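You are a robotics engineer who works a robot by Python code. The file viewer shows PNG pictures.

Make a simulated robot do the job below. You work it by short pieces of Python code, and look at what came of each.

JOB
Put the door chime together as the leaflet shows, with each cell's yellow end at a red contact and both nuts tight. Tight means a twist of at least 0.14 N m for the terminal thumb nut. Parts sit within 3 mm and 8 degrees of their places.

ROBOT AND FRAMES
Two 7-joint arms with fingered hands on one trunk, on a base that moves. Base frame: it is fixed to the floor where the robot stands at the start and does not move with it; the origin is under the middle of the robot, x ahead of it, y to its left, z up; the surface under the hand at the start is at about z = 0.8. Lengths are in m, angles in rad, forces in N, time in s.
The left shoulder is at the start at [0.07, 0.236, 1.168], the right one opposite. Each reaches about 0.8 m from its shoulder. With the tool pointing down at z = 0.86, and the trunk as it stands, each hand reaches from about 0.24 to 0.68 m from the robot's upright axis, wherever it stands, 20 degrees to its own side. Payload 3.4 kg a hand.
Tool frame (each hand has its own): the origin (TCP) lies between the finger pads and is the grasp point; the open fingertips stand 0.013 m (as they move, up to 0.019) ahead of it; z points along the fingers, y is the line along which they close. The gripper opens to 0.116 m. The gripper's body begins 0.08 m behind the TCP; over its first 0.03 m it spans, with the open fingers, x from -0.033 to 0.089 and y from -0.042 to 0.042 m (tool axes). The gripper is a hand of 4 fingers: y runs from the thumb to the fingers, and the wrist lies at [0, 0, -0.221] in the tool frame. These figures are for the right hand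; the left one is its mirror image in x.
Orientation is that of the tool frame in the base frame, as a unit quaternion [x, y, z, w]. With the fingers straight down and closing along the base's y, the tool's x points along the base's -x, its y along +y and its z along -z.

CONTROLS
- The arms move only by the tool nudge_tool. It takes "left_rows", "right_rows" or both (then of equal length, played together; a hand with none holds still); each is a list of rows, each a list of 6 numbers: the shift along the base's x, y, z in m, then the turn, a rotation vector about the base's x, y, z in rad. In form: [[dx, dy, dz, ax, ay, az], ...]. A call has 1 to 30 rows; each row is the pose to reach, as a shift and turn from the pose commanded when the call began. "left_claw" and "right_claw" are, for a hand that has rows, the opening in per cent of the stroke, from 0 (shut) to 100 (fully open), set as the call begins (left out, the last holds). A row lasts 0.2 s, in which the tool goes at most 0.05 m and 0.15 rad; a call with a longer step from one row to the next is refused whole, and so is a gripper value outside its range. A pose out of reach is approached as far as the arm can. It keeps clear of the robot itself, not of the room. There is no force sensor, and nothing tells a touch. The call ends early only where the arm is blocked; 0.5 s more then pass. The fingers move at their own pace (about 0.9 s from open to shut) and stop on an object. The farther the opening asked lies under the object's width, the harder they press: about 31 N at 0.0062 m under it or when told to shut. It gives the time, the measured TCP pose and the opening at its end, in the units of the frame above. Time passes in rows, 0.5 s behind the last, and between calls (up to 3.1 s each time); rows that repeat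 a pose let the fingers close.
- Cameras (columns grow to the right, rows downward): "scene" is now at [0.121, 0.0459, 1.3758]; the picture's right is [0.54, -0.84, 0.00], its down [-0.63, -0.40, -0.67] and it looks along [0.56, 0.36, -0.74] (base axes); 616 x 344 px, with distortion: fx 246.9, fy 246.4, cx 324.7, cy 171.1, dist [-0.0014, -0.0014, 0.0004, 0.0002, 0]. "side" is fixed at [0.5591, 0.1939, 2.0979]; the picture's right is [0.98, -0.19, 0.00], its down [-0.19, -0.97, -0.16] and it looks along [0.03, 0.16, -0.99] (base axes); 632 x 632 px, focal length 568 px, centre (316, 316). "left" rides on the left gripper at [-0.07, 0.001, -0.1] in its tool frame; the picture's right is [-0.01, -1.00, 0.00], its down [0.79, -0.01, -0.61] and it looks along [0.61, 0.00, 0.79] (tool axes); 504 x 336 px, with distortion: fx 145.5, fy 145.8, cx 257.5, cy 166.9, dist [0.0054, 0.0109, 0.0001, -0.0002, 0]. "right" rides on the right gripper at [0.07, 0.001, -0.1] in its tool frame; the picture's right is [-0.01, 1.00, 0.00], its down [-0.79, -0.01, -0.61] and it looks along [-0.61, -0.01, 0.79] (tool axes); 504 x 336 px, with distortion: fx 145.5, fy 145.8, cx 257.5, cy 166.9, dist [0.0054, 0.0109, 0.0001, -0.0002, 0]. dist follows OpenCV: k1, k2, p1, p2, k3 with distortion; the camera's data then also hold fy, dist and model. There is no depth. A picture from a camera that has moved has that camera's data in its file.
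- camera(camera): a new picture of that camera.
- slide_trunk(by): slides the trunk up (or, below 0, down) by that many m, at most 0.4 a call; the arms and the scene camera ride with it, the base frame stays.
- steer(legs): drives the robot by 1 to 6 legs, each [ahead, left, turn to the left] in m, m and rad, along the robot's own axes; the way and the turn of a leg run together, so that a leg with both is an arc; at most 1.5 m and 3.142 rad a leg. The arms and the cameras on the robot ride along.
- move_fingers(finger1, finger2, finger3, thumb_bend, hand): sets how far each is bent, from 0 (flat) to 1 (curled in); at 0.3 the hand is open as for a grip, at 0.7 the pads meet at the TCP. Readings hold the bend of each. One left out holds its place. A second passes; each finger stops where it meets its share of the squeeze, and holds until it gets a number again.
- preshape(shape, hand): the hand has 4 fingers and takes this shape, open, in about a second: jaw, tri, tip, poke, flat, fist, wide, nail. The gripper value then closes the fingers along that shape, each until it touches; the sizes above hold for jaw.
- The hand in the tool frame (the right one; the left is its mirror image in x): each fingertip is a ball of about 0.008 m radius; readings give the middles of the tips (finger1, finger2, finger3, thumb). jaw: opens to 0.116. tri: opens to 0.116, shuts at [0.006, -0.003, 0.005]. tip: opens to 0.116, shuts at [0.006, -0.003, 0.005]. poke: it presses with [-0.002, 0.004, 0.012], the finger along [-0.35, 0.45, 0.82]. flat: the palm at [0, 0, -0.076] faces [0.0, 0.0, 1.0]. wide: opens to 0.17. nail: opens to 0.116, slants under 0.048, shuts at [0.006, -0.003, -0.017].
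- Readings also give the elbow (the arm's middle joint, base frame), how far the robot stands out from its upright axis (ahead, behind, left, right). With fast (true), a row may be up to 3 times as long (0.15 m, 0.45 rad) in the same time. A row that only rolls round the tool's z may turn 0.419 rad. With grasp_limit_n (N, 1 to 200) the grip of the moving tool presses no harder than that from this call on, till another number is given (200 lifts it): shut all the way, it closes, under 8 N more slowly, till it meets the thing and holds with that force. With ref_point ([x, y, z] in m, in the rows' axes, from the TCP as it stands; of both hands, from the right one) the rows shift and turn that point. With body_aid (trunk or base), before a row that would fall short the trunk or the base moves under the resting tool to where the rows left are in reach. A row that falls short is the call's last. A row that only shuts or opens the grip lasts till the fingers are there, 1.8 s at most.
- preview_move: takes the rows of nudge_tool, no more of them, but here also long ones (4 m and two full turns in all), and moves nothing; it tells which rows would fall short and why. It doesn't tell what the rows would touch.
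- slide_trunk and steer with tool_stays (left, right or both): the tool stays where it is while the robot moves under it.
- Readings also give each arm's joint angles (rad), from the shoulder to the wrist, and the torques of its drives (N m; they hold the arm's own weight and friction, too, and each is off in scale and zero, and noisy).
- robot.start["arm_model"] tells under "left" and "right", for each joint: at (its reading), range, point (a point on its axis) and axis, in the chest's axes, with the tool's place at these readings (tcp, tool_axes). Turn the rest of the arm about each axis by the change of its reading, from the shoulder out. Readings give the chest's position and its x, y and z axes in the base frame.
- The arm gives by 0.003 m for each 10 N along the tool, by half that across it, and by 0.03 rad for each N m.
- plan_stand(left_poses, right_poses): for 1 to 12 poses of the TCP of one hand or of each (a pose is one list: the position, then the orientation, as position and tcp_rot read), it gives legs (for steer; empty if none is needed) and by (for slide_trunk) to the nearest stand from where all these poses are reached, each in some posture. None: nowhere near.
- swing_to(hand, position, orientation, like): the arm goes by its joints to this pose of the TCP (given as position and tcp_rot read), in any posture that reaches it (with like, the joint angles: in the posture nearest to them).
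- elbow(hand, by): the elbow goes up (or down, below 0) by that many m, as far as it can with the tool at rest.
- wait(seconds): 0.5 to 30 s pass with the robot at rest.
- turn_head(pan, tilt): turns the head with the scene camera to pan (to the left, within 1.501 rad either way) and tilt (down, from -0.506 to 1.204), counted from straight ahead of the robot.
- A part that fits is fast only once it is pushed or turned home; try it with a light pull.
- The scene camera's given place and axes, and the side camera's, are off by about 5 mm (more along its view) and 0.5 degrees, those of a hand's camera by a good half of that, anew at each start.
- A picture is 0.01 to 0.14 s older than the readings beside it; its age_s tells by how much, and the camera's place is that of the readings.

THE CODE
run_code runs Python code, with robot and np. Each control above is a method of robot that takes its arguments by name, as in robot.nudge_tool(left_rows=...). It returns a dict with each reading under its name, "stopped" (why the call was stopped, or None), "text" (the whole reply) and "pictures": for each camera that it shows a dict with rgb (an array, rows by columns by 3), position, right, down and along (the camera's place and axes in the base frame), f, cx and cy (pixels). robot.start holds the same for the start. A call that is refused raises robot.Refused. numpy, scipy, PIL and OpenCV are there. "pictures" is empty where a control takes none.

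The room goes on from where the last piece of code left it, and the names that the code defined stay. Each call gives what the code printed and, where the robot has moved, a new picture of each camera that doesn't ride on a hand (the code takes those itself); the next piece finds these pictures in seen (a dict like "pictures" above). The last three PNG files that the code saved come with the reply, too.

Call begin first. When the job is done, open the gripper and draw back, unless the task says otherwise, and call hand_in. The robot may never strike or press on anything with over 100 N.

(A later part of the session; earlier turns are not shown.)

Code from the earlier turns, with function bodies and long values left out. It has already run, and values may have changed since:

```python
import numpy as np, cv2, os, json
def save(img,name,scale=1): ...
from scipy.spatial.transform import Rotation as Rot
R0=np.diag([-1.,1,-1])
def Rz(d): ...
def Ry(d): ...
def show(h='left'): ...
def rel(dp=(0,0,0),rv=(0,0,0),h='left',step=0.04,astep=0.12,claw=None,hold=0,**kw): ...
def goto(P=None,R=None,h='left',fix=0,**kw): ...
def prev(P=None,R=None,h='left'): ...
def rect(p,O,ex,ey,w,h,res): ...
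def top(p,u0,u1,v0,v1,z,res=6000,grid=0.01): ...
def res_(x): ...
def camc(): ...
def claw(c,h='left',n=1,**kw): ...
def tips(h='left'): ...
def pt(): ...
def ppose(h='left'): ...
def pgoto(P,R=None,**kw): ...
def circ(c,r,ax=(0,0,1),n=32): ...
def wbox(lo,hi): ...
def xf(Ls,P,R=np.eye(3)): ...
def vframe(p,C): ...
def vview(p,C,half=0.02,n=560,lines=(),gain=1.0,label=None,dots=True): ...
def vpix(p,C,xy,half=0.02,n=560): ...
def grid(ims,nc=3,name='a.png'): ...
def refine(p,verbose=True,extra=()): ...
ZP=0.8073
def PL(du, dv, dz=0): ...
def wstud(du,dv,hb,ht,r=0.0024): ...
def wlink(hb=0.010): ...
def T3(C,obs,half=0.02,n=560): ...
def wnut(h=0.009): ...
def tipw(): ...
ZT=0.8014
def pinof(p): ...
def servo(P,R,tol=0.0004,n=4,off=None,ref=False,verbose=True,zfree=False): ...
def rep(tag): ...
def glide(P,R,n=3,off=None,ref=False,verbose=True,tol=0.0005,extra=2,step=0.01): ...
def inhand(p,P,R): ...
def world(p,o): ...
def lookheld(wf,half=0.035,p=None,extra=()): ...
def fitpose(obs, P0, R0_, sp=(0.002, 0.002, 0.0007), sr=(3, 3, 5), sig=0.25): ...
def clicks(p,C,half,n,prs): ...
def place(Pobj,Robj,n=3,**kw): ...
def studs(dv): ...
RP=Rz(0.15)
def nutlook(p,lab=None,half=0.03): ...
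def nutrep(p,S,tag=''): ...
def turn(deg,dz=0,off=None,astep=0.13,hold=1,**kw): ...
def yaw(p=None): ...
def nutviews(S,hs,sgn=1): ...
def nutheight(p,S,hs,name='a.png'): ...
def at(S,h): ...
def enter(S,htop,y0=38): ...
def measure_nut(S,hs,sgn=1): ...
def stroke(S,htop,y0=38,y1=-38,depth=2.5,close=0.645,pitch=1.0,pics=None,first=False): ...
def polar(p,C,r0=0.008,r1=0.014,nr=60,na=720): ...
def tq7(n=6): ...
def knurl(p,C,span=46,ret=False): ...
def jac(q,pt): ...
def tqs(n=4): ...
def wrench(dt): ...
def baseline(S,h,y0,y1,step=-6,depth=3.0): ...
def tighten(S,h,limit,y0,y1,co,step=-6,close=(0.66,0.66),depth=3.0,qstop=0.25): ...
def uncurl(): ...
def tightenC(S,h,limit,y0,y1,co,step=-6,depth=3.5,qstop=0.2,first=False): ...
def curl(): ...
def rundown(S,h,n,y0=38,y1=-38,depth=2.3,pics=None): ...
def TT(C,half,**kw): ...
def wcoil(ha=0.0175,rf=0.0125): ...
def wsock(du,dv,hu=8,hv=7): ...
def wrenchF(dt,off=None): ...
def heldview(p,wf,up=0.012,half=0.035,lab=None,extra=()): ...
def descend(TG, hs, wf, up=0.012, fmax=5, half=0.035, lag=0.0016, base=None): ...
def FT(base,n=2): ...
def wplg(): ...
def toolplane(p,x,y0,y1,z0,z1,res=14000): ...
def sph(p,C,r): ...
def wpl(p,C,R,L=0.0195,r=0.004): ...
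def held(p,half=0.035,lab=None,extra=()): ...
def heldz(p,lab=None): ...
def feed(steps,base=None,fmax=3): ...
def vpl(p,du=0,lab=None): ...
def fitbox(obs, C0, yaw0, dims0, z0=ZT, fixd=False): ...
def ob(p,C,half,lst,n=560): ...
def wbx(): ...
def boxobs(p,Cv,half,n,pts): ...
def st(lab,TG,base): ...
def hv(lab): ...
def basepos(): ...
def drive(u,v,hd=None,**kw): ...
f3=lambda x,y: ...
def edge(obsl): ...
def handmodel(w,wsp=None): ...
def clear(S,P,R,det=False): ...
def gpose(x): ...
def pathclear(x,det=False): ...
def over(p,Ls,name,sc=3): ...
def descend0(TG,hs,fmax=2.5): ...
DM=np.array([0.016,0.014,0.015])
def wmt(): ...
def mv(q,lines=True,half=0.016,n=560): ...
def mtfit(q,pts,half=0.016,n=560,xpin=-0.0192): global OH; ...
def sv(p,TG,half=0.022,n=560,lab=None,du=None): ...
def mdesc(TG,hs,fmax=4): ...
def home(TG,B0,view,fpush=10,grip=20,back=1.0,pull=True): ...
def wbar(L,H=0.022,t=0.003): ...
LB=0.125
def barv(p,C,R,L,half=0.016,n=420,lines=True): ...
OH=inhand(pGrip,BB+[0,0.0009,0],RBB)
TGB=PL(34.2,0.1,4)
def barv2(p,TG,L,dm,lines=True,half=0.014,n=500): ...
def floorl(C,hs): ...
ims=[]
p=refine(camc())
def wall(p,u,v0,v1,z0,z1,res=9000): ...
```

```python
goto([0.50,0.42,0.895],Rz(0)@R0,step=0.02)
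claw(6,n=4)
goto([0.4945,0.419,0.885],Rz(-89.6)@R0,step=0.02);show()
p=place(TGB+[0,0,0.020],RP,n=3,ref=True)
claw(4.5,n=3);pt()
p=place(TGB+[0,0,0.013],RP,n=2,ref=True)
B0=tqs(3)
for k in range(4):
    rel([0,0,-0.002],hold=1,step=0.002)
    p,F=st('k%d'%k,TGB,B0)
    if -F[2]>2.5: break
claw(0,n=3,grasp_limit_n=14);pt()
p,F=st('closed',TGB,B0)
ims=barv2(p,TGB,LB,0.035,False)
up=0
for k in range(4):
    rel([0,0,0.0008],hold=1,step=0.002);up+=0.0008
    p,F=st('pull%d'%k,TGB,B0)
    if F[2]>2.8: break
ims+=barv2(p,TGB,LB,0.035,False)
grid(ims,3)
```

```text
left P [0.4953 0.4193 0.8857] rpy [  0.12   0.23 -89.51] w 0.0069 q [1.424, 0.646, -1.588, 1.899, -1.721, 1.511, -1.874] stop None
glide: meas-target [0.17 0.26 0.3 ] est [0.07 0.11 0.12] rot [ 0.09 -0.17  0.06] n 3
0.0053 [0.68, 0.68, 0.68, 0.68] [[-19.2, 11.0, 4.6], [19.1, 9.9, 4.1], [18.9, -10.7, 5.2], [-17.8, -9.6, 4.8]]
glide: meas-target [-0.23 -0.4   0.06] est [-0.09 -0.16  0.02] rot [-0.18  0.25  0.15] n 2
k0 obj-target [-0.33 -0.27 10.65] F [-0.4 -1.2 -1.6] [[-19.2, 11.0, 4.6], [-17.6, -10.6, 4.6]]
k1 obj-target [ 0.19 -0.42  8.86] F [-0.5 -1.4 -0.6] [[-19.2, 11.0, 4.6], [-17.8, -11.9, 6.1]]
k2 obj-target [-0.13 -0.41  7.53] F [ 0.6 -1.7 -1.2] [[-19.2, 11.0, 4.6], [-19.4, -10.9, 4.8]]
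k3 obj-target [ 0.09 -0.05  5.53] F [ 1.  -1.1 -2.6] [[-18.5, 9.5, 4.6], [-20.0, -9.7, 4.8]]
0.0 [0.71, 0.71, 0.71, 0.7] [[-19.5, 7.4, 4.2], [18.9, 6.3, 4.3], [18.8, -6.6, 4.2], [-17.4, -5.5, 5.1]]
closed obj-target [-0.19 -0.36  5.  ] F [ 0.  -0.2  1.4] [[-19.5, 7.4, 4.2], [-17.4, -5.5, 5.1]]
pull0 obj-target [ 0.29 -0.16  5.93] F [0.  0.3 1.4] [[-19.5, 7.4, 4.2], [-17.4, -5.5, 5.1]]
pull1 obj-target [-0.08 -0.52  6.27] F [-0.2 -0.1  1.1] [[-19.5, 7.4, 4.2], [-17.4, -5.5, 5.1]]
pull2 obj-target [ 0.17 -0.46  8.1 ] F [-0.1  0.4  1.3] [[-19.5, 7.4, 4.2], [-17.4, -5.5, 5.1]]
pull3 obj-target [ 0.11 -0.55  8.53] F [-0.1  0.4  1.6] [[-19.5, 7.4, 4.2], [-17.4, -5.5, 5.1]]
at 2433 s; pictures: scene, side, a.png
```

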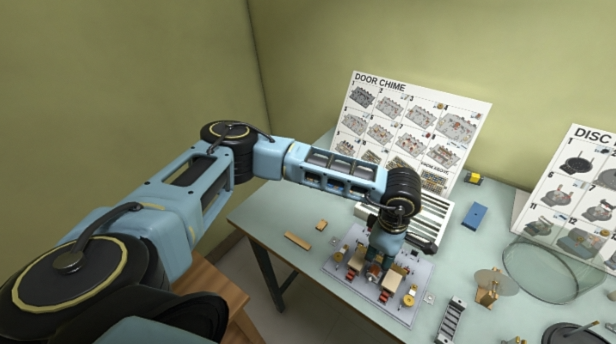

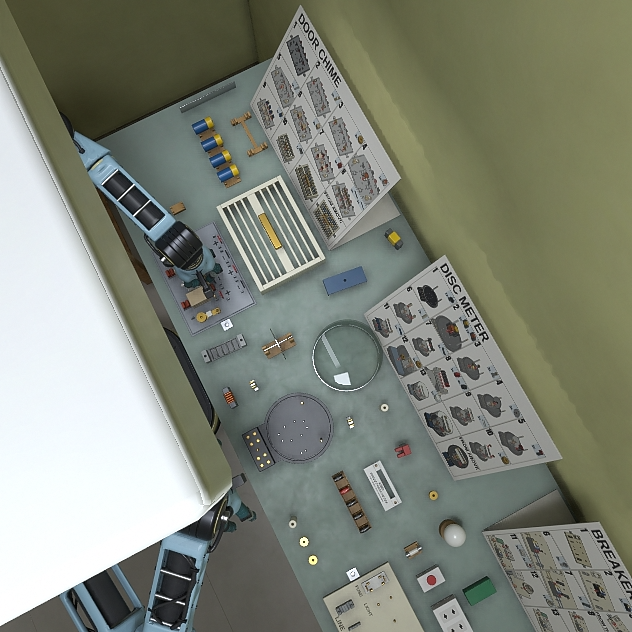

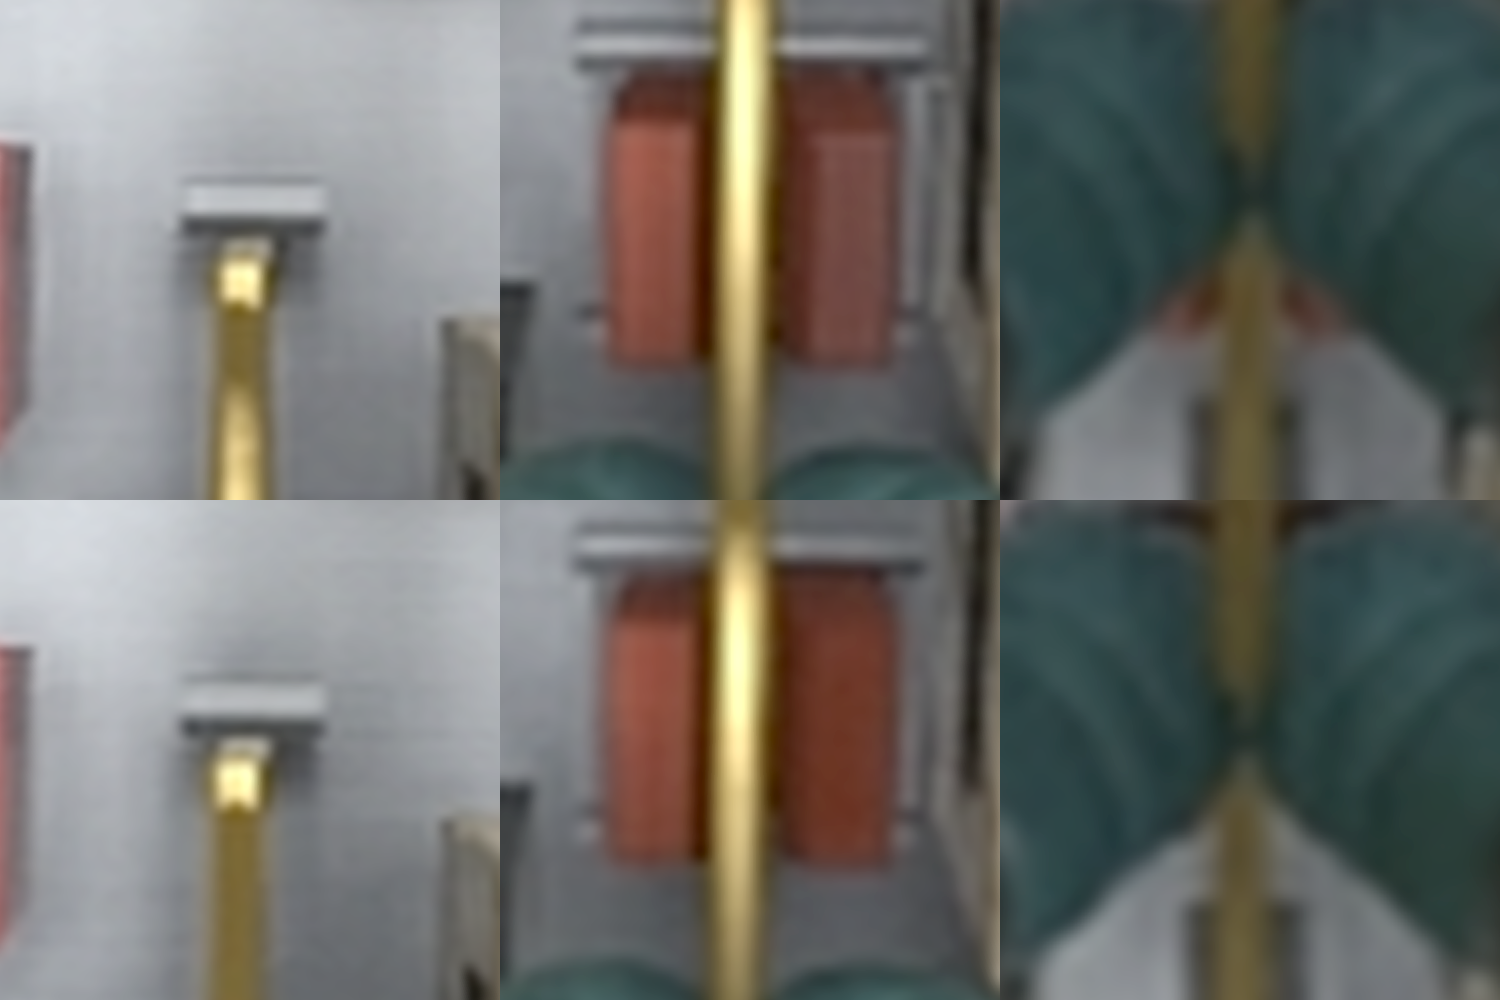

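```python
for k in range(8):
    rel([0,0,-0.001],hold=1,step=0.002)
    p,F=st('down%d'%k,TGB,B0)
    if -F[2]>4: break
rel([0,0,0.001],hold=1,step=0.002)
claw(4,n=4);pt()
rel([0,0,0.022],hold=1,step=0.003)
claw(0,n=3,grasp_limit_n=30);pt()
def presson(TG,h0,fmax,n=22,lab='',dz=0.0012):
    p=place(TG+[0,0,h0/1000],RP,n=3,ref=True)
    B=tqs(3);tot=0
    for k in range(n):
        rel([0,0,-dz],hold=1,step=0.002);tot+=dz
        F=FT(B);p=refine(camc(),False);C,Rr=world(p,OH)
        print(lab,k,((C-TG)*1000).round(2),'F',F.round(1),'tilt',Rot.from_matrix(Rr@RP.T).as_rotvec(degrees=True).round(2),'tipz',(tips()[:,2]*1000).round(1))
        if -F[2]>fmax: break
    return p,tot
p,tot=presson(TGB+RP@[0,-0.030,0],18,22,lab='R')
grid(barv2(p,TGB,LB,0.035,False),3)
```

```text
down0 obj-target [ 0.4  -0.46  8.05] F [ 0.5 -0.1 -0.3] [[-19.5, 7.4, 4.2], [-17.4, -5.5, 5.1]]
down1 obj-target [-0.21 -0.58  6.74] F [ 0.2 -0.6  0.2] [[-19.5, 7.4, 4.2], [-17.4, -5.5, 5.1]]
down2 obj-target [ 0.18 -0.5   5.76] F [ 0.4 -0.1 -0.1] [[-19.5, 7.4, 4.2], [-17.4, -5.5, 5.1]]
down3 obj-target [ 0.1  -0.42  5.24] F [ 0.2 -0.2  0.2] [[-19.5, 7.4, 4.2], [-17.4, -5.5, 5.1]]
down4 obj-target [ 0.21 -0.45  4.14] F [-0.1 -0.2 -0.7] [[-19.5, 7.4, 4.2], [-18.0, -7.3, 4.9]]
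down5 obj-target [-0.17 -0.6   3.71] F [-0.1 -1.3 -2.9] [[-18.9, 5.6, 4.4], [-17.6, -7.4, 3.2]]
down6 obj-target [-0.04 -0.58  3.56] F [ 0.7 -1.2 -6.3] [[-18.9, 5.6, 4.4], [-17.6, -7.4, 3.2]]
0.0038 [0.7, 0.7, 0.69, 0.69] [[-19.0, 7.8, 4.5], [19.6, 8.9, 4.3], [18.5, -8.5, 3.8], [-17.8, -8.1, 4.3]]
0.0001 [0.71, 0.72, 0.72, 0.7] [[-19.1, 6.2, 4.6], [19.4, 3.4, 3.4], [18.8, -5.6, 4.3], [-17.8, -3.2, 3.2]]
glide: meas-target [ 0.09 -0.63  0.75] est [ 0.04 -0.25  0.3 ] rot [-0.17 -0.26  0.13] n 3
R 0 [ 0.6  -0.52 16.79] F [ 0.  -0.1 -0.3] tilt [-0.2  -0.33  0.12] tipz [4.6 3.4 4.3 3.2]
R 1 [ 0.04 -0.28 15.71] F [ 0.  -0.1 -0.5] tilt [-0.2  -0.43  0.13] tipz [4.6 3.4 4.3 3.2]
R 2 [ 0.24 -0.41 15.33] F [ 0.2 -0.2 -2.3] tilt [-0.22 -0.32  0.13] tipz [4.6 3.4 4.3 3.2]
R 3 [ 0.21 -0.73 15.05] F [ 0.1 -0.8 -4.1] tilt [-0.24 -0.33  0.12] tipz [4.6 3.4 4.3 3.2]
R 4 [ 0.36 -0.79 14.86] F [ 0.6 -1.1 -6.4] tilt [-0.3  -0.3   0.13] tipz [4.6 3.4 4.3 3.2]
R 5 [ 0.42 -1.03 14.99] F [ 0.8 -1.2 -8.4] tilt [-0.34 -0.32  0.09] tipz [4.6 3.4 4.3 3.2]
R 6 [ 0.21 -1.01 14.65] F [  0.4  -0.8 -11. ] tilt [-0.11 -0.11  0.09] tipz [4.9 3.3 3.1 3.2]
R 7 [-0.   -0.86 14.43] F [  0.4  -0.7 -13.2] tilt [-0.05 -0.16  0.04] tipz [5.1 4.8 3.3 3.2]
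R 8 [ 0.15 -1.05 14.22] F [  1.2  -1.9 -15.9] tilt [-0.05 -0.17  0.04] tipz [4.1 2.7 3.3 2.7]
R 9 [ 0.23 -1.01 13.52] F [  1.5  -2.9 -19.9] tilt [-0.07 -0.24 -0.14] tipz [4.5 2.5 2.6 1.8]
R 10 [-0.27 -1.22 13.67] F [  1.   -2.3 -20.6] tilt [-0.38 -0.31 -0.05] tipz [4.8 4.7 3.2 1.8]
R 11 [-0.22 -1.45 13.63] F [  1.4  -3.5 -23.2] tilt [-0.39 -0.32 -0.07] tipz [4.8 4.7 3.2 1.8]
at 2464 s; pictures: scene, side, a.png
```

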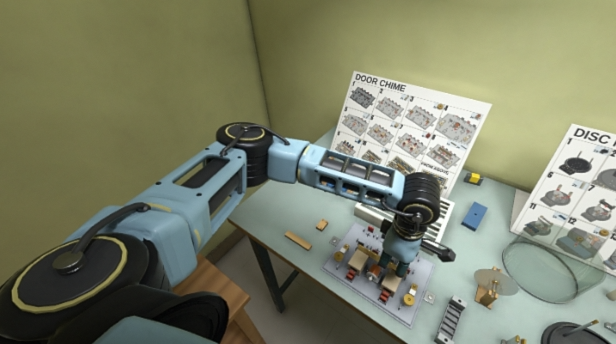

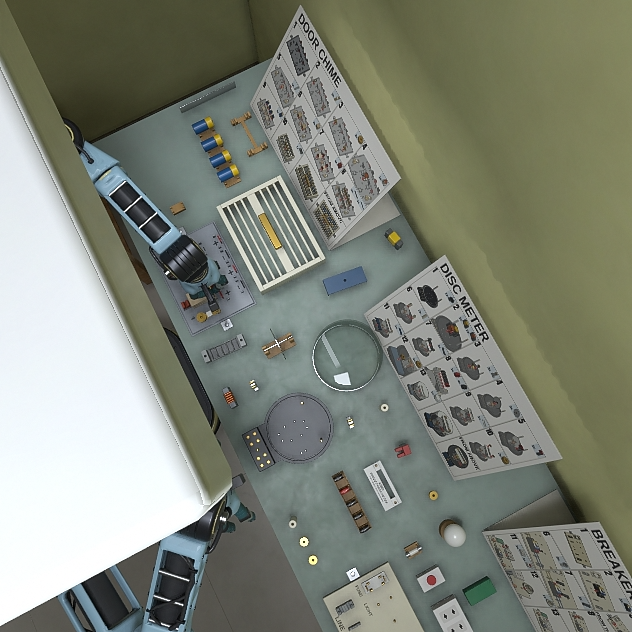

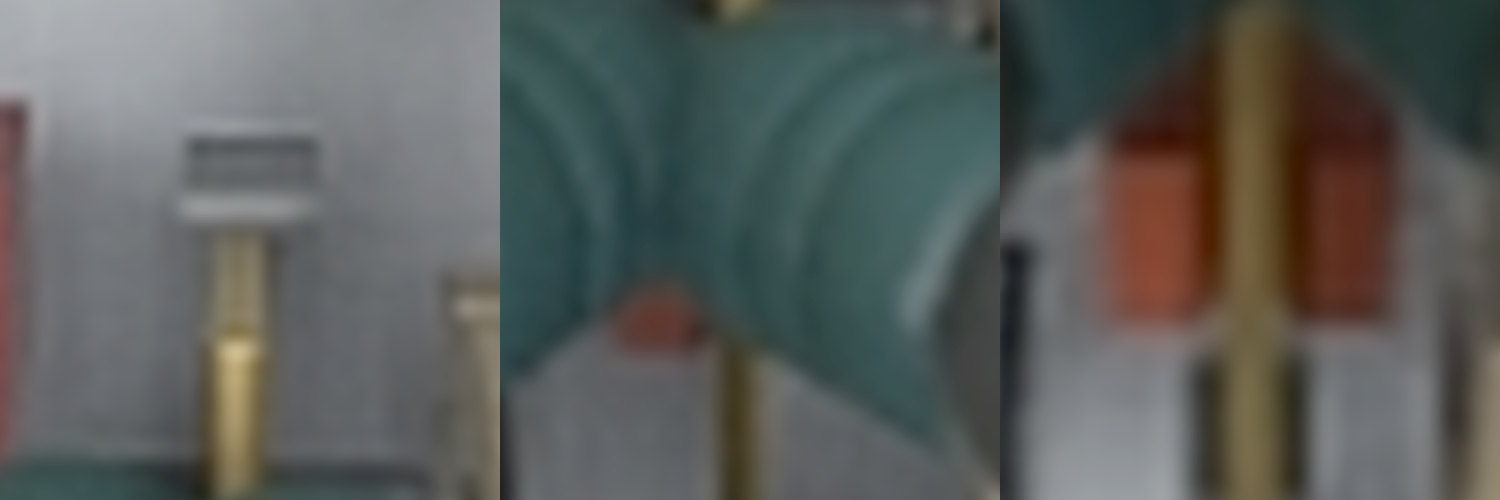

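```python
pt()
rel([0,0,tot+0.002],step=0.003,hold=1)
claw(4,n=3);claw(0,n=3,grasp_limit_n=30);pt()
p,tot=presson(TGB+RP@[0,0.030,0],18,18,lab='L')
pt()
ims=barv2(p,TGB,LB,0.035,False)
rel([0,0,tot+0.003],step=0.003,hold=1)
def pullbar(TG,L,dm,hgrip=5.2):
    claw(4.5,n=3)
    p=place(TG+[0,0,0.019],RP,n=2,ref=True)
    p=place(TG+[0,0,0.013],RP,n=2,ref=True)
    B=tqs(3)
    for k in range(4):
        rel([0,0,-(13-hgrip)/4000],hold=1,step=0.002)
        p,F=st('k%d'%k,TG,B)
        if -F[2]>3: break
    claw(0,n=3,grasp_limit_n=14);pt()
    p,F=st('closed',TG,B);up=0
    for k in range(3):
        rel([0,0,0.0008],hold=1,step=0.002);up+=0.0008
        p,F=st('pull%d'%k,TG,B)
        if F[2]>2.8: break
    return p,B,up
p,B0,up=pullbar(TGB,LB,0.035)
ims+=barv2(p,TGB,LB,0.035,False)
grid(ims,3)
```

```text
0.0001 [0.69, 0.72, 0.72, 0.73] [[-19.3, 8.6, 4.8], [19.4, 4.2, 4.7], [19.1, -5.4, 3.2], [-18.0, -1.9, 1.8]]
0.0 [0.71, 0.72, 0.71, 0.7] [[-18.3, 6.2, 5.1], [19.0, 3.8, 3.8], [19.1, -4.4, 3.6], [-18.2, -3.1, 3.0]]
glide: meas-target [-0.57  0.12  0.46] est [-0.23  0.05  0.18] rot [-0.05 -0.12  0.09] n 3
L 0 [ 0.04  0.36 16.44] F [ 0.2 -0.1 -0.1] tilt [ 0.1  -0.09  0.12] tipz [5.1 3.8 3.6 3. ]
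L 1 [ 0.02  0.25 15.61] F [ 0.2 -0.2 -0.4] tilt [ 0.07 -0.11  0.09] tipz [5.1 3.8 3.6 3. ]
L 2 [-0.39  0.05 14.89] F [ 0.  -0.8 -2.8] tilt [-0.02 -0.12  0.07] tipz [5.1 3.8 3.6 3. ]
L 3 [-0.2   0.04 15.02] F [ 0.1 -0.5 -3.9] tilt [-0.01 -0.16  0.04] tipz [5.1 3.8 3.6 3. ]
L 4 [-0.41  0.31 14.68] F [ 0.2  0.2 -7.7] tilt [-0.2  -0.21  0.02] tipz [5.1 3.8 3.6 3. ]
L 5 [-0.25  0.1  14.52] F [  0.8  -0.9 -10.6] tilt [-0.22 -0.21 -0.01] tipz [5.1 3.8 3.6 3. ]
L 6 [-0.19  0.06 14.56] F [  0.6  -1.  -10.5] tilt [-0.22 -0.21 -0.  ] tipz [5.1 3.8 3.6 3. ]
L 7 [-0.2  -0.64 14.95] F [  1.4  -1.2 -15.8] tilt [-0.32 -0.2  -0.11] tipz [4.7 3.8 3.7 3.9]
L 8 [-0.62 -0.54 14.45] F [  1.2  -1.  -17.7] tilt [-0.22 -0.3  -0.17] tipz [6.  3.8 4.1 3.9]
L 9 [-0.57 -0.49 14.25] F [  1.8  -0.4 -19.6] tilt [-0.25 -0.31 -0.21] tipz [5.6 3.8 4.1 3.9]
0.0 [0.69, 0.72, 0.72, 0.71] [[-19.6, 8.8, 5.6], [19.0, 3.8, 3.8], [19.1, -3.5, 4.1], [-17.2, -2.2, 3.9]]
glide: meas-target [-0.03 -0.42  0.06] est [-0.01 -0.17  0.02] rot [ 0.11 -0.03  0.15] n 2
glide: meas-target [ 0.06 -0.09  0.75] est [ 0.03 -0.03  0.3 ] rot [ 0.04 -0.05  0.12] n 2
k0 obj-target [ 0.13  0.02 12.32] F [-0.2 -0.5 -0.6] [[-19.6, 9.7, 4.7], [-18.6, -10.9, 4.4]]
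k1 obj-target [0.11 0.27 9.95] F [-0.7 -1.5 -1.2] [[-19.6, 9.7, 4.7], [-19.3, -9.6, 4.3]]
k2 obj-target [0.31 0.26 8.08] F [ 0.2 -0.4 -0.1] [[-19.6, 9.7, 4.7], [-18.3, -10.7, 5.3]]
k3 obj-target [0.45 0.49 6.04] F [ 0.3 -0.4 -0.7] [[-19.6, 9.7, 4.7], [-18.7, -11.7, 4.2]]
0.0007 [0.71, 0.71, 0.71, 0.72] [[-19.3, 6.2, 4.2], [18.2, 7.7, 4.0], [19.3, -7.0, 4.0], [-17.8, -7.3, 3.4]]
closed obj-target [-0.03  0.31  5.43] F [-0.2 -0.6  1.7] [[-19.3, 6.2, 4.2], [-17.8, -7.3, 3.4]]
pull0 obj-target [0.31 0.43 5.85] F [-0.1  0.3  2.1] [[-19.3, 6.2, 4.2], [-17.8, -7.3, 3.4]]
pull1 obj-target [-0.01  0.31  7.25] F [-0.5 -0.3  2.1] [[-19.3, 6.2, 4.2], [-17.8, -7.3, 3.4]]
pull2 obj-target [0.18 0.34 8.77] F [0.  0.4 1.9] [[-19.3, 6.2, 4.2], [-17.8, -7.3, 3.4]]
at 2501 s; pictures: scene, side, a.png
```

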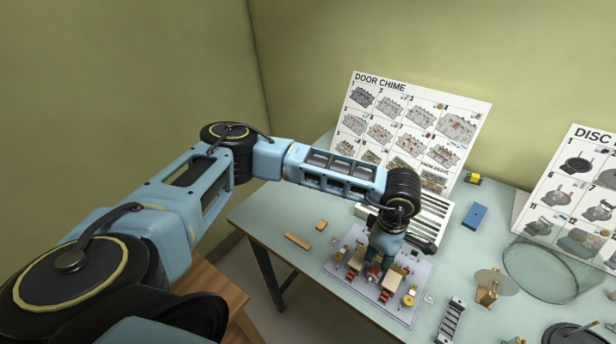

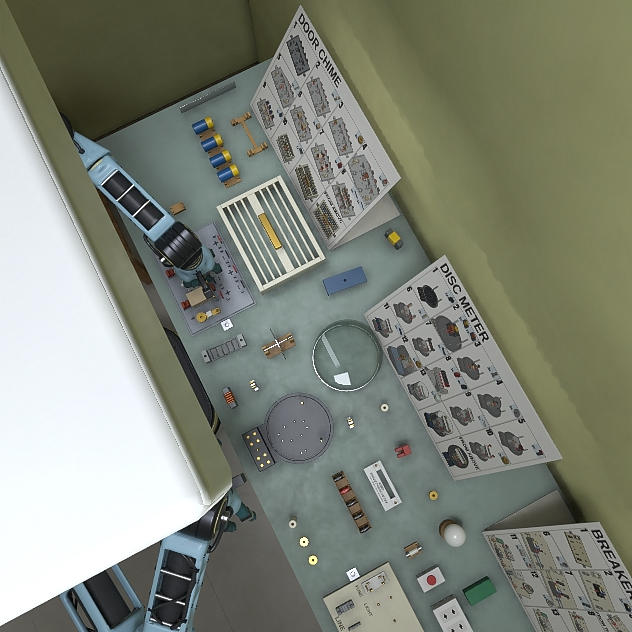

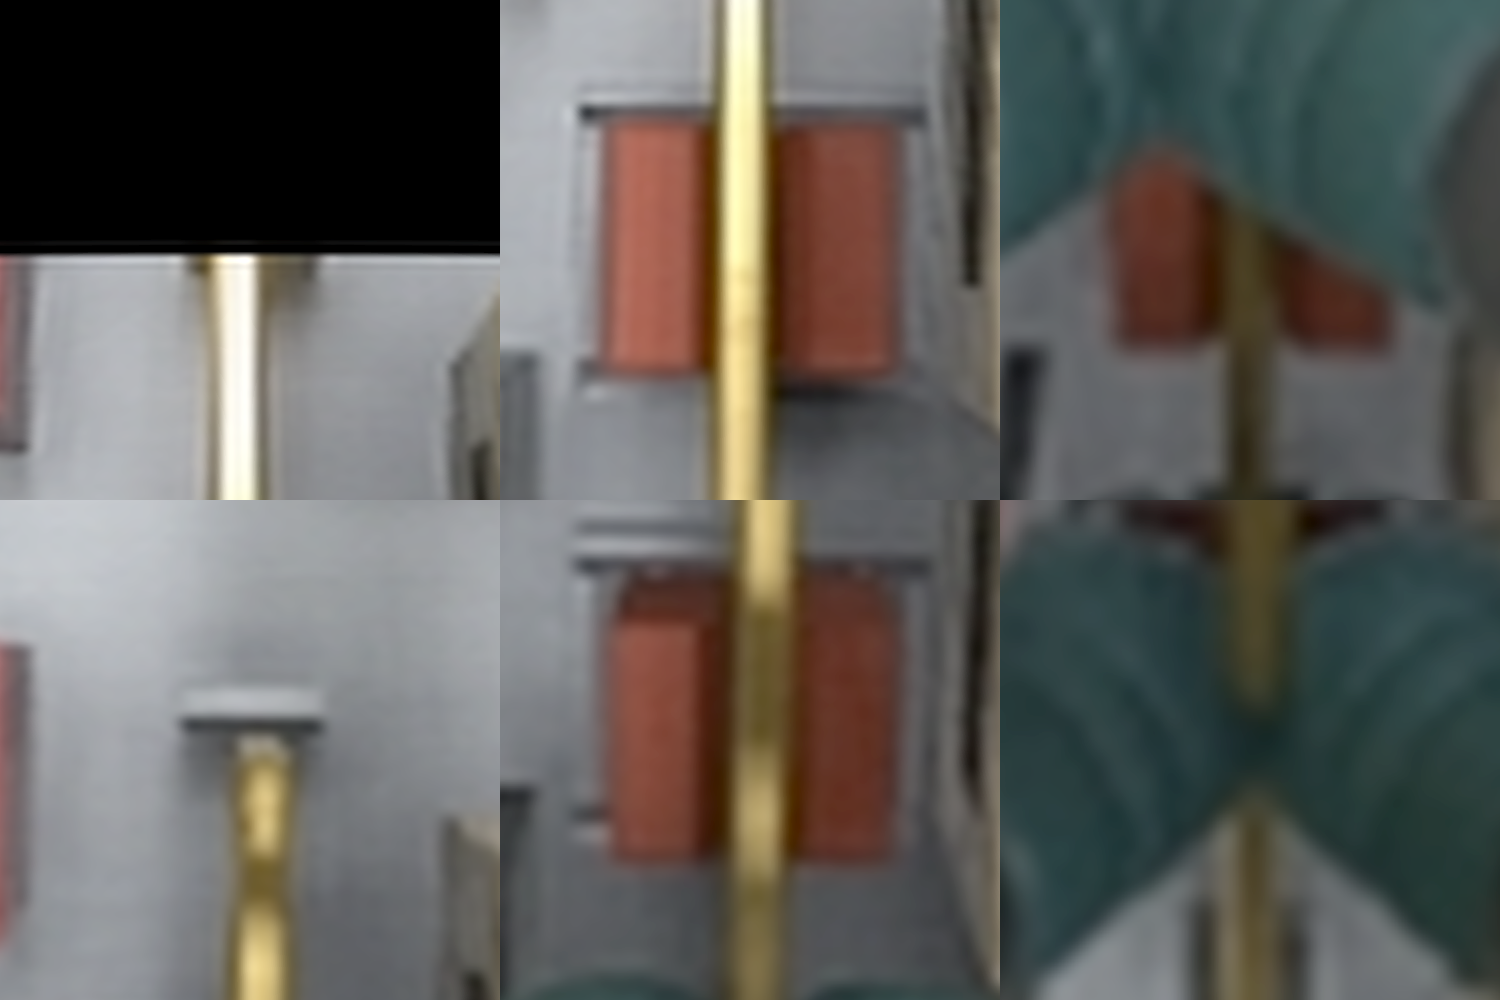

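```python
for k in range(9):
    rel([0,0,-0.001],hold=1,step=0.002)
    p,F=st('down%d'%k,TGB,B0)
    if -F[2]>4: break
rel([0,0,0.001],hold=1,step=0.002)
claw(4,n=4);pt()
rel([0,0,0.020],hold=1,step=0.003)
rel([0,0,0.04],hold=1,step=0.01)
goto([0.50,0.42,0.90],Rz(0)@R0,step=0.02)
claw(100,n=3)
prev([0.50,0.42,0.882],Rz(0)@Ry(42)@R0)
goto([0.50,0.42,0.882],Rz(0)@Ry(42)@R0,step=0.02);show()
p=refine(camc());pD=p
print(p['position'])
over(p,[],'b.png')
save(wall(p,0.4957,0.345,0.495,ZP-0.004,ZP+0.040,10000),'a.png')
```

```text
down0 obj-target [0.31 0.36 7.38] F [ 0.  -0.2  0.5] [[-19.3, 6.2, 4.2], [-17.8, -7.3, 3.4]]
down1 obj-target [-0.01  0.32  5.93] F [-0.3 -0.8  0.5] [[-19.3, 6.2, 4.2], [-17.8, -7.3, 3.4]]
down2 obj-target [0.13 0.29 5.51] F [0.3 0.1 0.6] [[-19.3, 6.2, 4.2], [-17.8, -7.3, 3.4]]
down3 obj-target [0.09 0.39 4.68] F [-0.3 -0.7  0.5] [[-19.3, 6.2, 4.2], [-17.8, -7.3, 3.4]]
down4 obj-target [0.29 0.41 4.38] F [ 0.2 -0.4 -2. ] [[-19.3, 6.2, 4.2], [-17.8, -7.3, 3.4]]
down5 obj-target [0.42 0.47 4.21] F [ 0.7 -0.5 -3.1] [[-19.3, 6.2, 4.2], [-17.8, -7.3, 3.4]]
down6 obj-target [0.07 0.25 4.21] F [-0.3 -1.7 -5.6] [[-19.3, 6.2, 4.2], [-17.8, -7.3, 3.4]]
0.0048 [0.7, 0.7, 0.7, 0.68] [[-19.4, 7.8, 3.5], [19.0, 8.6, 4.3], [19.3, -9.0, 4.0], [-18.5, -8.8, 4.5]]
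every row is in reach
left fingertips at the last pose, as now bent (base frame): [[0.351, 0.613, 0.866], [0.325, 0.605, 0.893], [0.363, 0.478, 0.892], [0.389, 0.486, 0.867]]
left P [0.5014 0.4206 0.884 ] rpy [ 0.66 42.22  0.42] w 0.1145 q [1.396, 0.251, -1.656, 0.967, -1.148, 1.923, -0.803] stop None
refine 4 [-0.28 -0.38 -0.49] [-0.01  0.03  0.03]
[0.6141 0.4211 0.9096]
at 2521 s; pictures: scene, side, b.png, a.png
```

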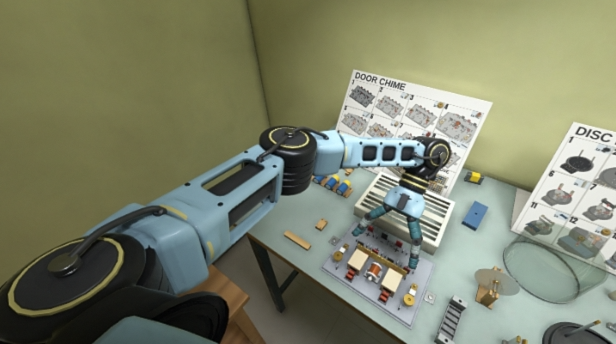

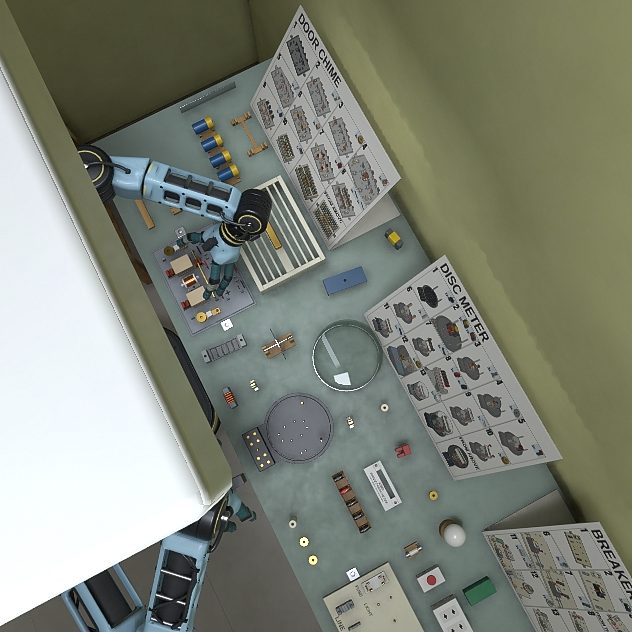

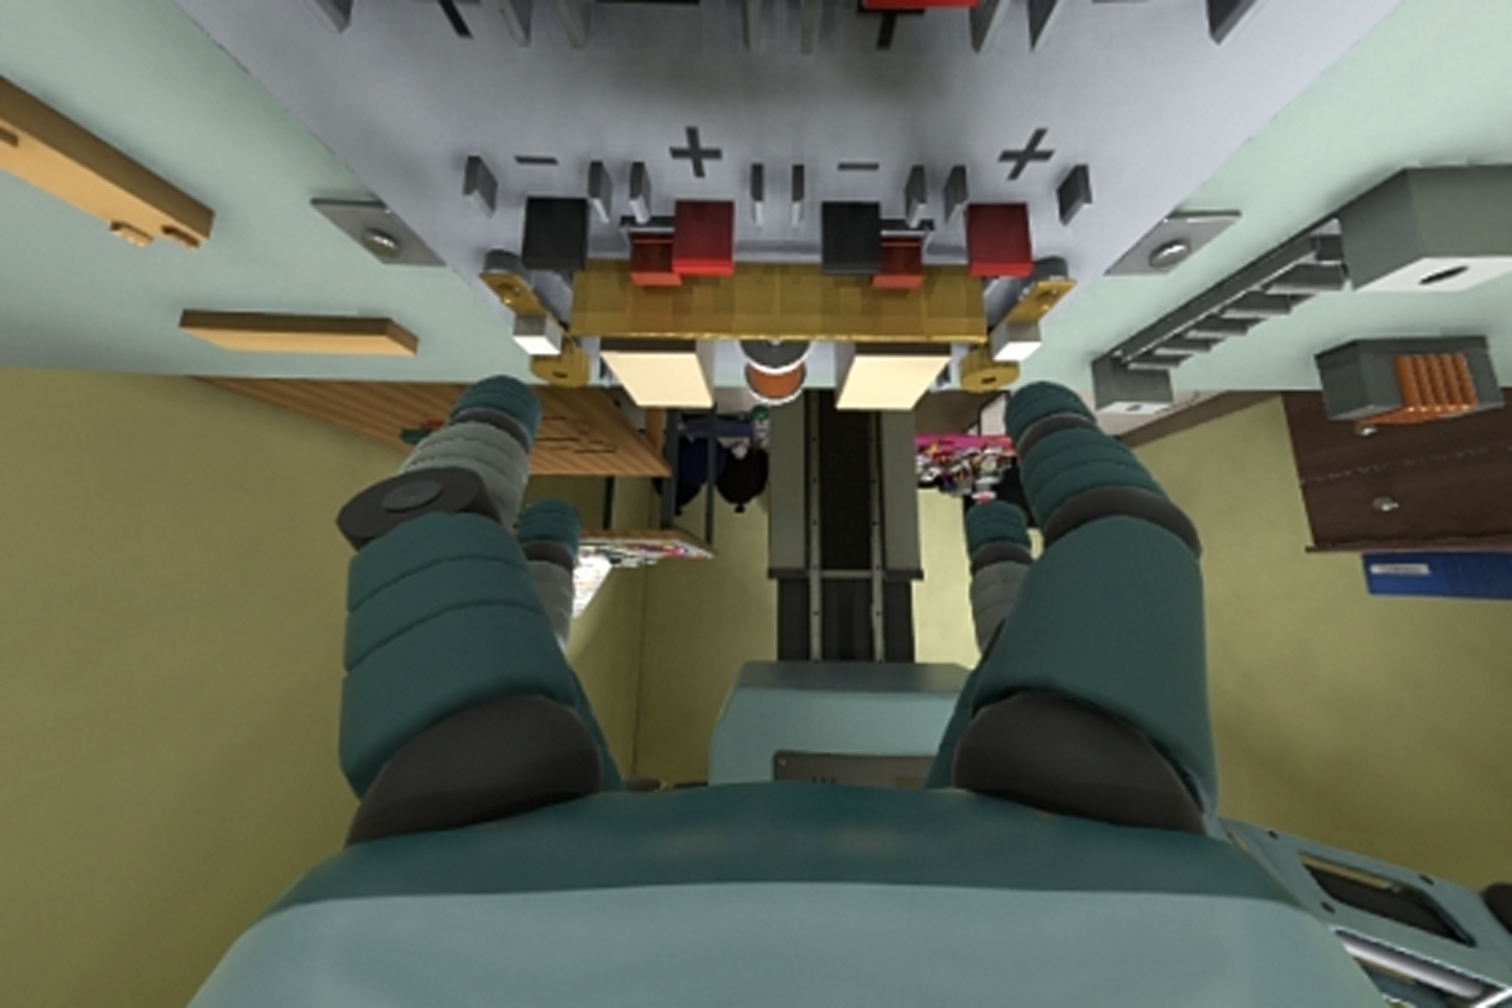

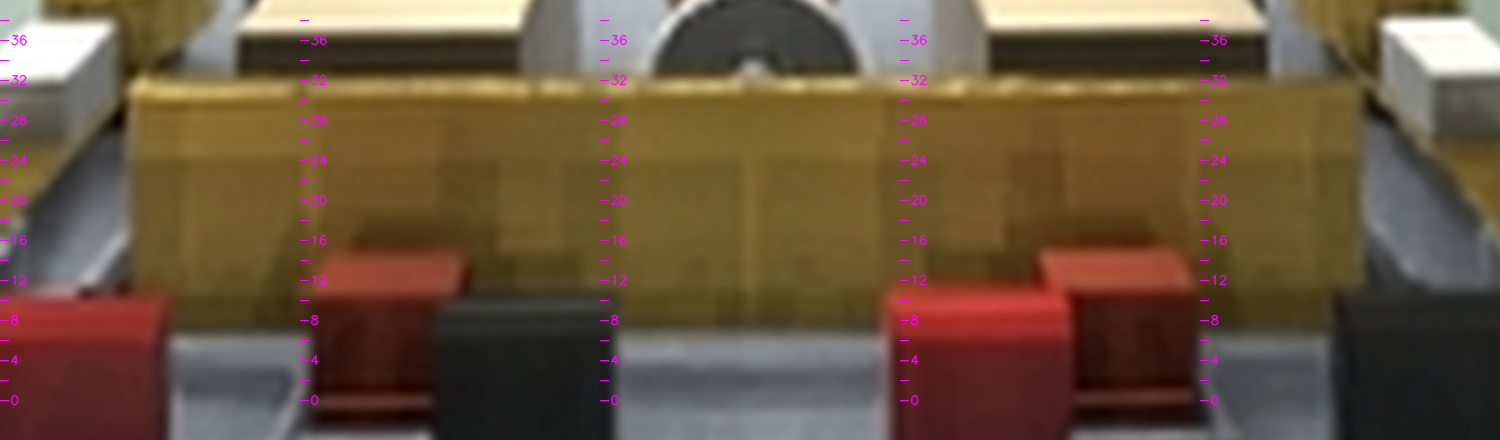

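```python
goto([0.52,0.45,0.93],Rz(0)@R0,step=0.02)
claw(40,n=3)
goto([0.58,0.70,0.94],Rz(0)@R0,step=0.03)
drive(0.16,0.34,0)
show()
prev([0.695,0.8205,0.90],R0)
goto([0.695,0.8205,0.90],R0,step=0.03);show()
p=camc();s1=p
over(p,[],'b.png')
save(top(p,0.61,0.785,0.80,0.84,ZT+0.024,6000),'a.png')
```

```text
base [0.161 0.341 0.302] None
left P [0.6684 0.7253 0.9403] rpy [ 0.08 -0.24  0.08] w 0.0457 q [1.6, 1.117, -1.613, 1.506, -1.559, 1.552, -1.183] stop None
every row is in reach
left fingertips at the last pose, as now bent (base frame): [[0.441, 1.02, 0.895], [0.405, 1.009, 0.894], [0.423, 0.949, 0.894], [0.458, 0.96, 0.894]]
left P [0.6943 0.8215 0.898 ] rpy [-0.02 -0.11 -0.05] w 0.0457 q [1.504, 1.049, -1.611, 1.084, -1.553, 1.466, -1.538] stop None
at 2531 s; pictures: scene, side, b.png, a.png
```

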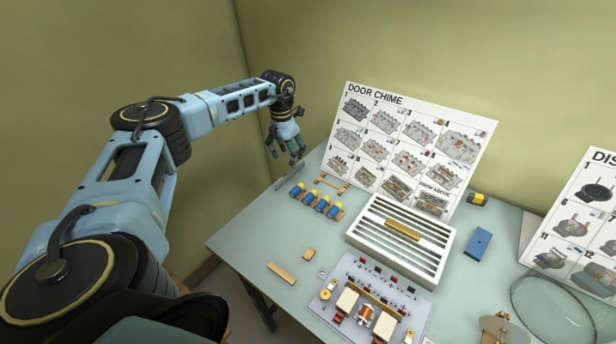

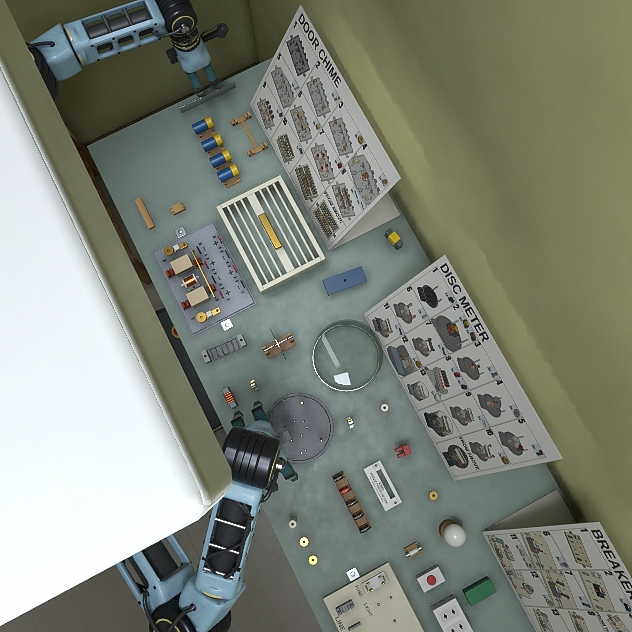

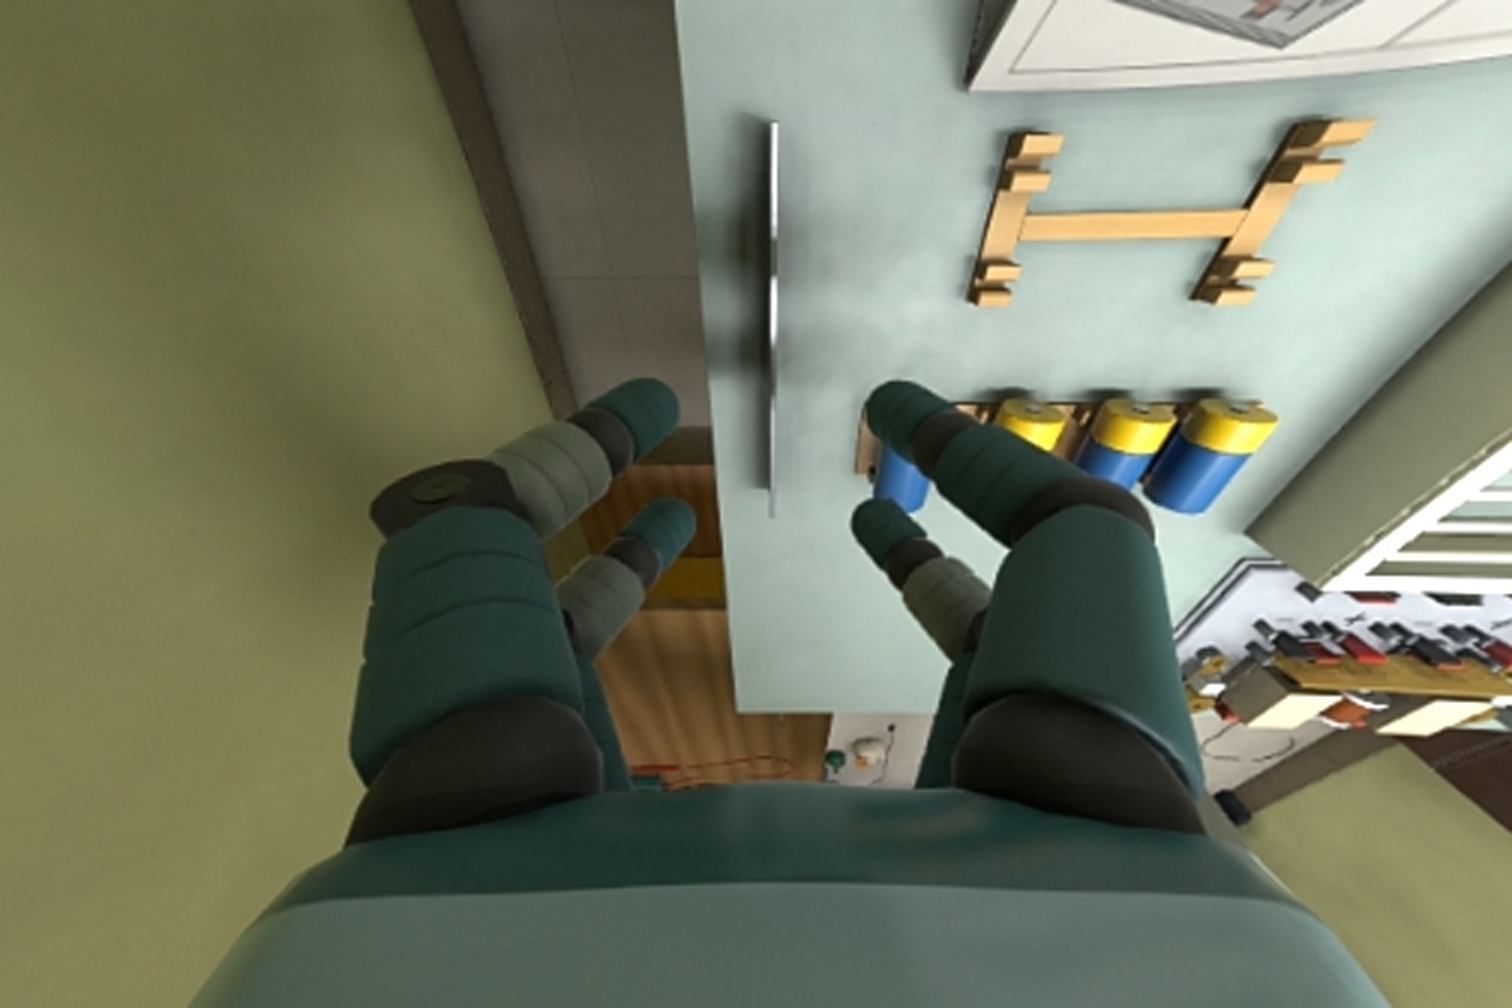

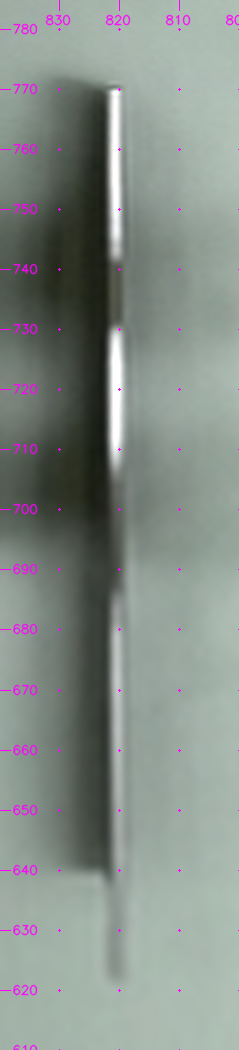

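```python
LS=0.150
_wbar=wbar
def wbar(L,H=0.024,t=0.003): return _wbar(L,H,t)
SB=np.array([0.696,0.8205,ZT]);RSB=Rz(-90+0.05)   # bar frame: y along +u
OH=(np.array([0.0,-0.0004,0.025]),(Rz(0.05)@R0).T@RSB)
print(OH)
claw(14,n=3)
p=place(SB+[0,0,0.022],RSB,n=4)
pt()
ims=barv(p,SB,RSB,LS,lines=False)+barv(p,SB,RSB,LS)
grid(ims,4)
```

```text
(array([ 0.    , -0.0004,  0.025 ]), array([[-0., -1.,  0.],
       [-1.,  0.,  0.],
       [ 0.,  0., -1.]]))
glide: meas-target [-0.74  0.64  0.43] est [-0.3   0.26  0.17] rot [-0.03  0.21 -0.07] n 4
0.0158 [0.65, 0.65, 0.65, 0.65] [[-19.3, 16.2, 4.8], [18.5, 16.0, 3.8], [18.8, -16.2, 5.2], [-18.4, -16.1, 4.7]]
at 2536 s; pictures: scene, side, a.png
```

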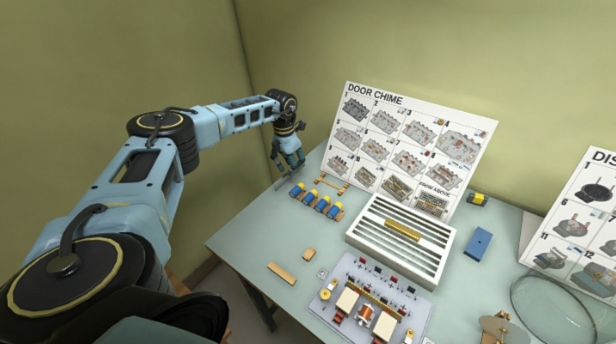

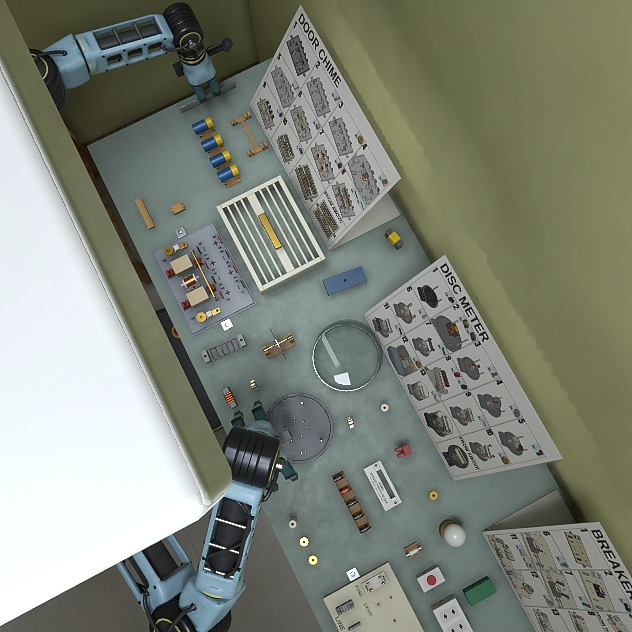

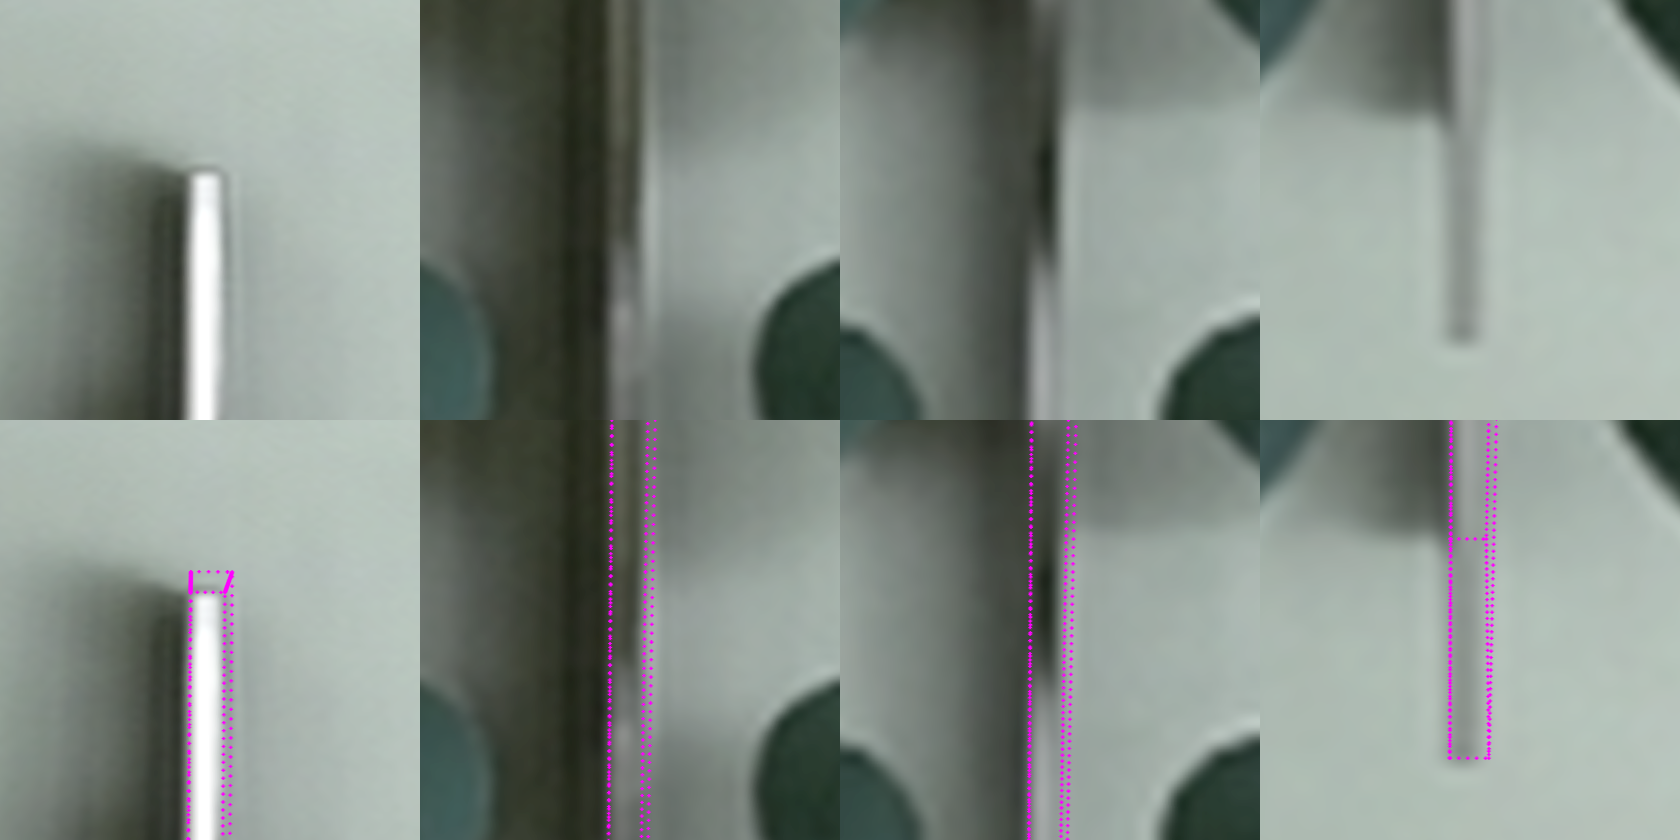

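```python
SB=SB+[0,0.0003,0]
p=place(SB+[0,0,0.0],RSB,n=5)
ims=barv(p,SB,RSB,LS)
claw(6,n=3);pt()
p=camc();print(((world(p,OH)[0]-SB)*1000).round(2))
ims+=barv(p,SB,RSB,LS)
grid(ims,4)
```

```text
glide: meas-target [-1.21 -1.28 -0.07] est [-0.48 -0.51 -0.03] rot [-0.04  0.14 -0.14] n 7
0.0077 [0.68, 0.68, 0.68, 0.67] [[-19.5, 10.3, 3.9], [18.7, 11.4, 3.9], [18.7, -11.5, 4.5], [-17.7, -12.4, 5.0]]
[-1.28 -1.12 -0.02]
at 2541 s; pictures: scene, side, a.png
```

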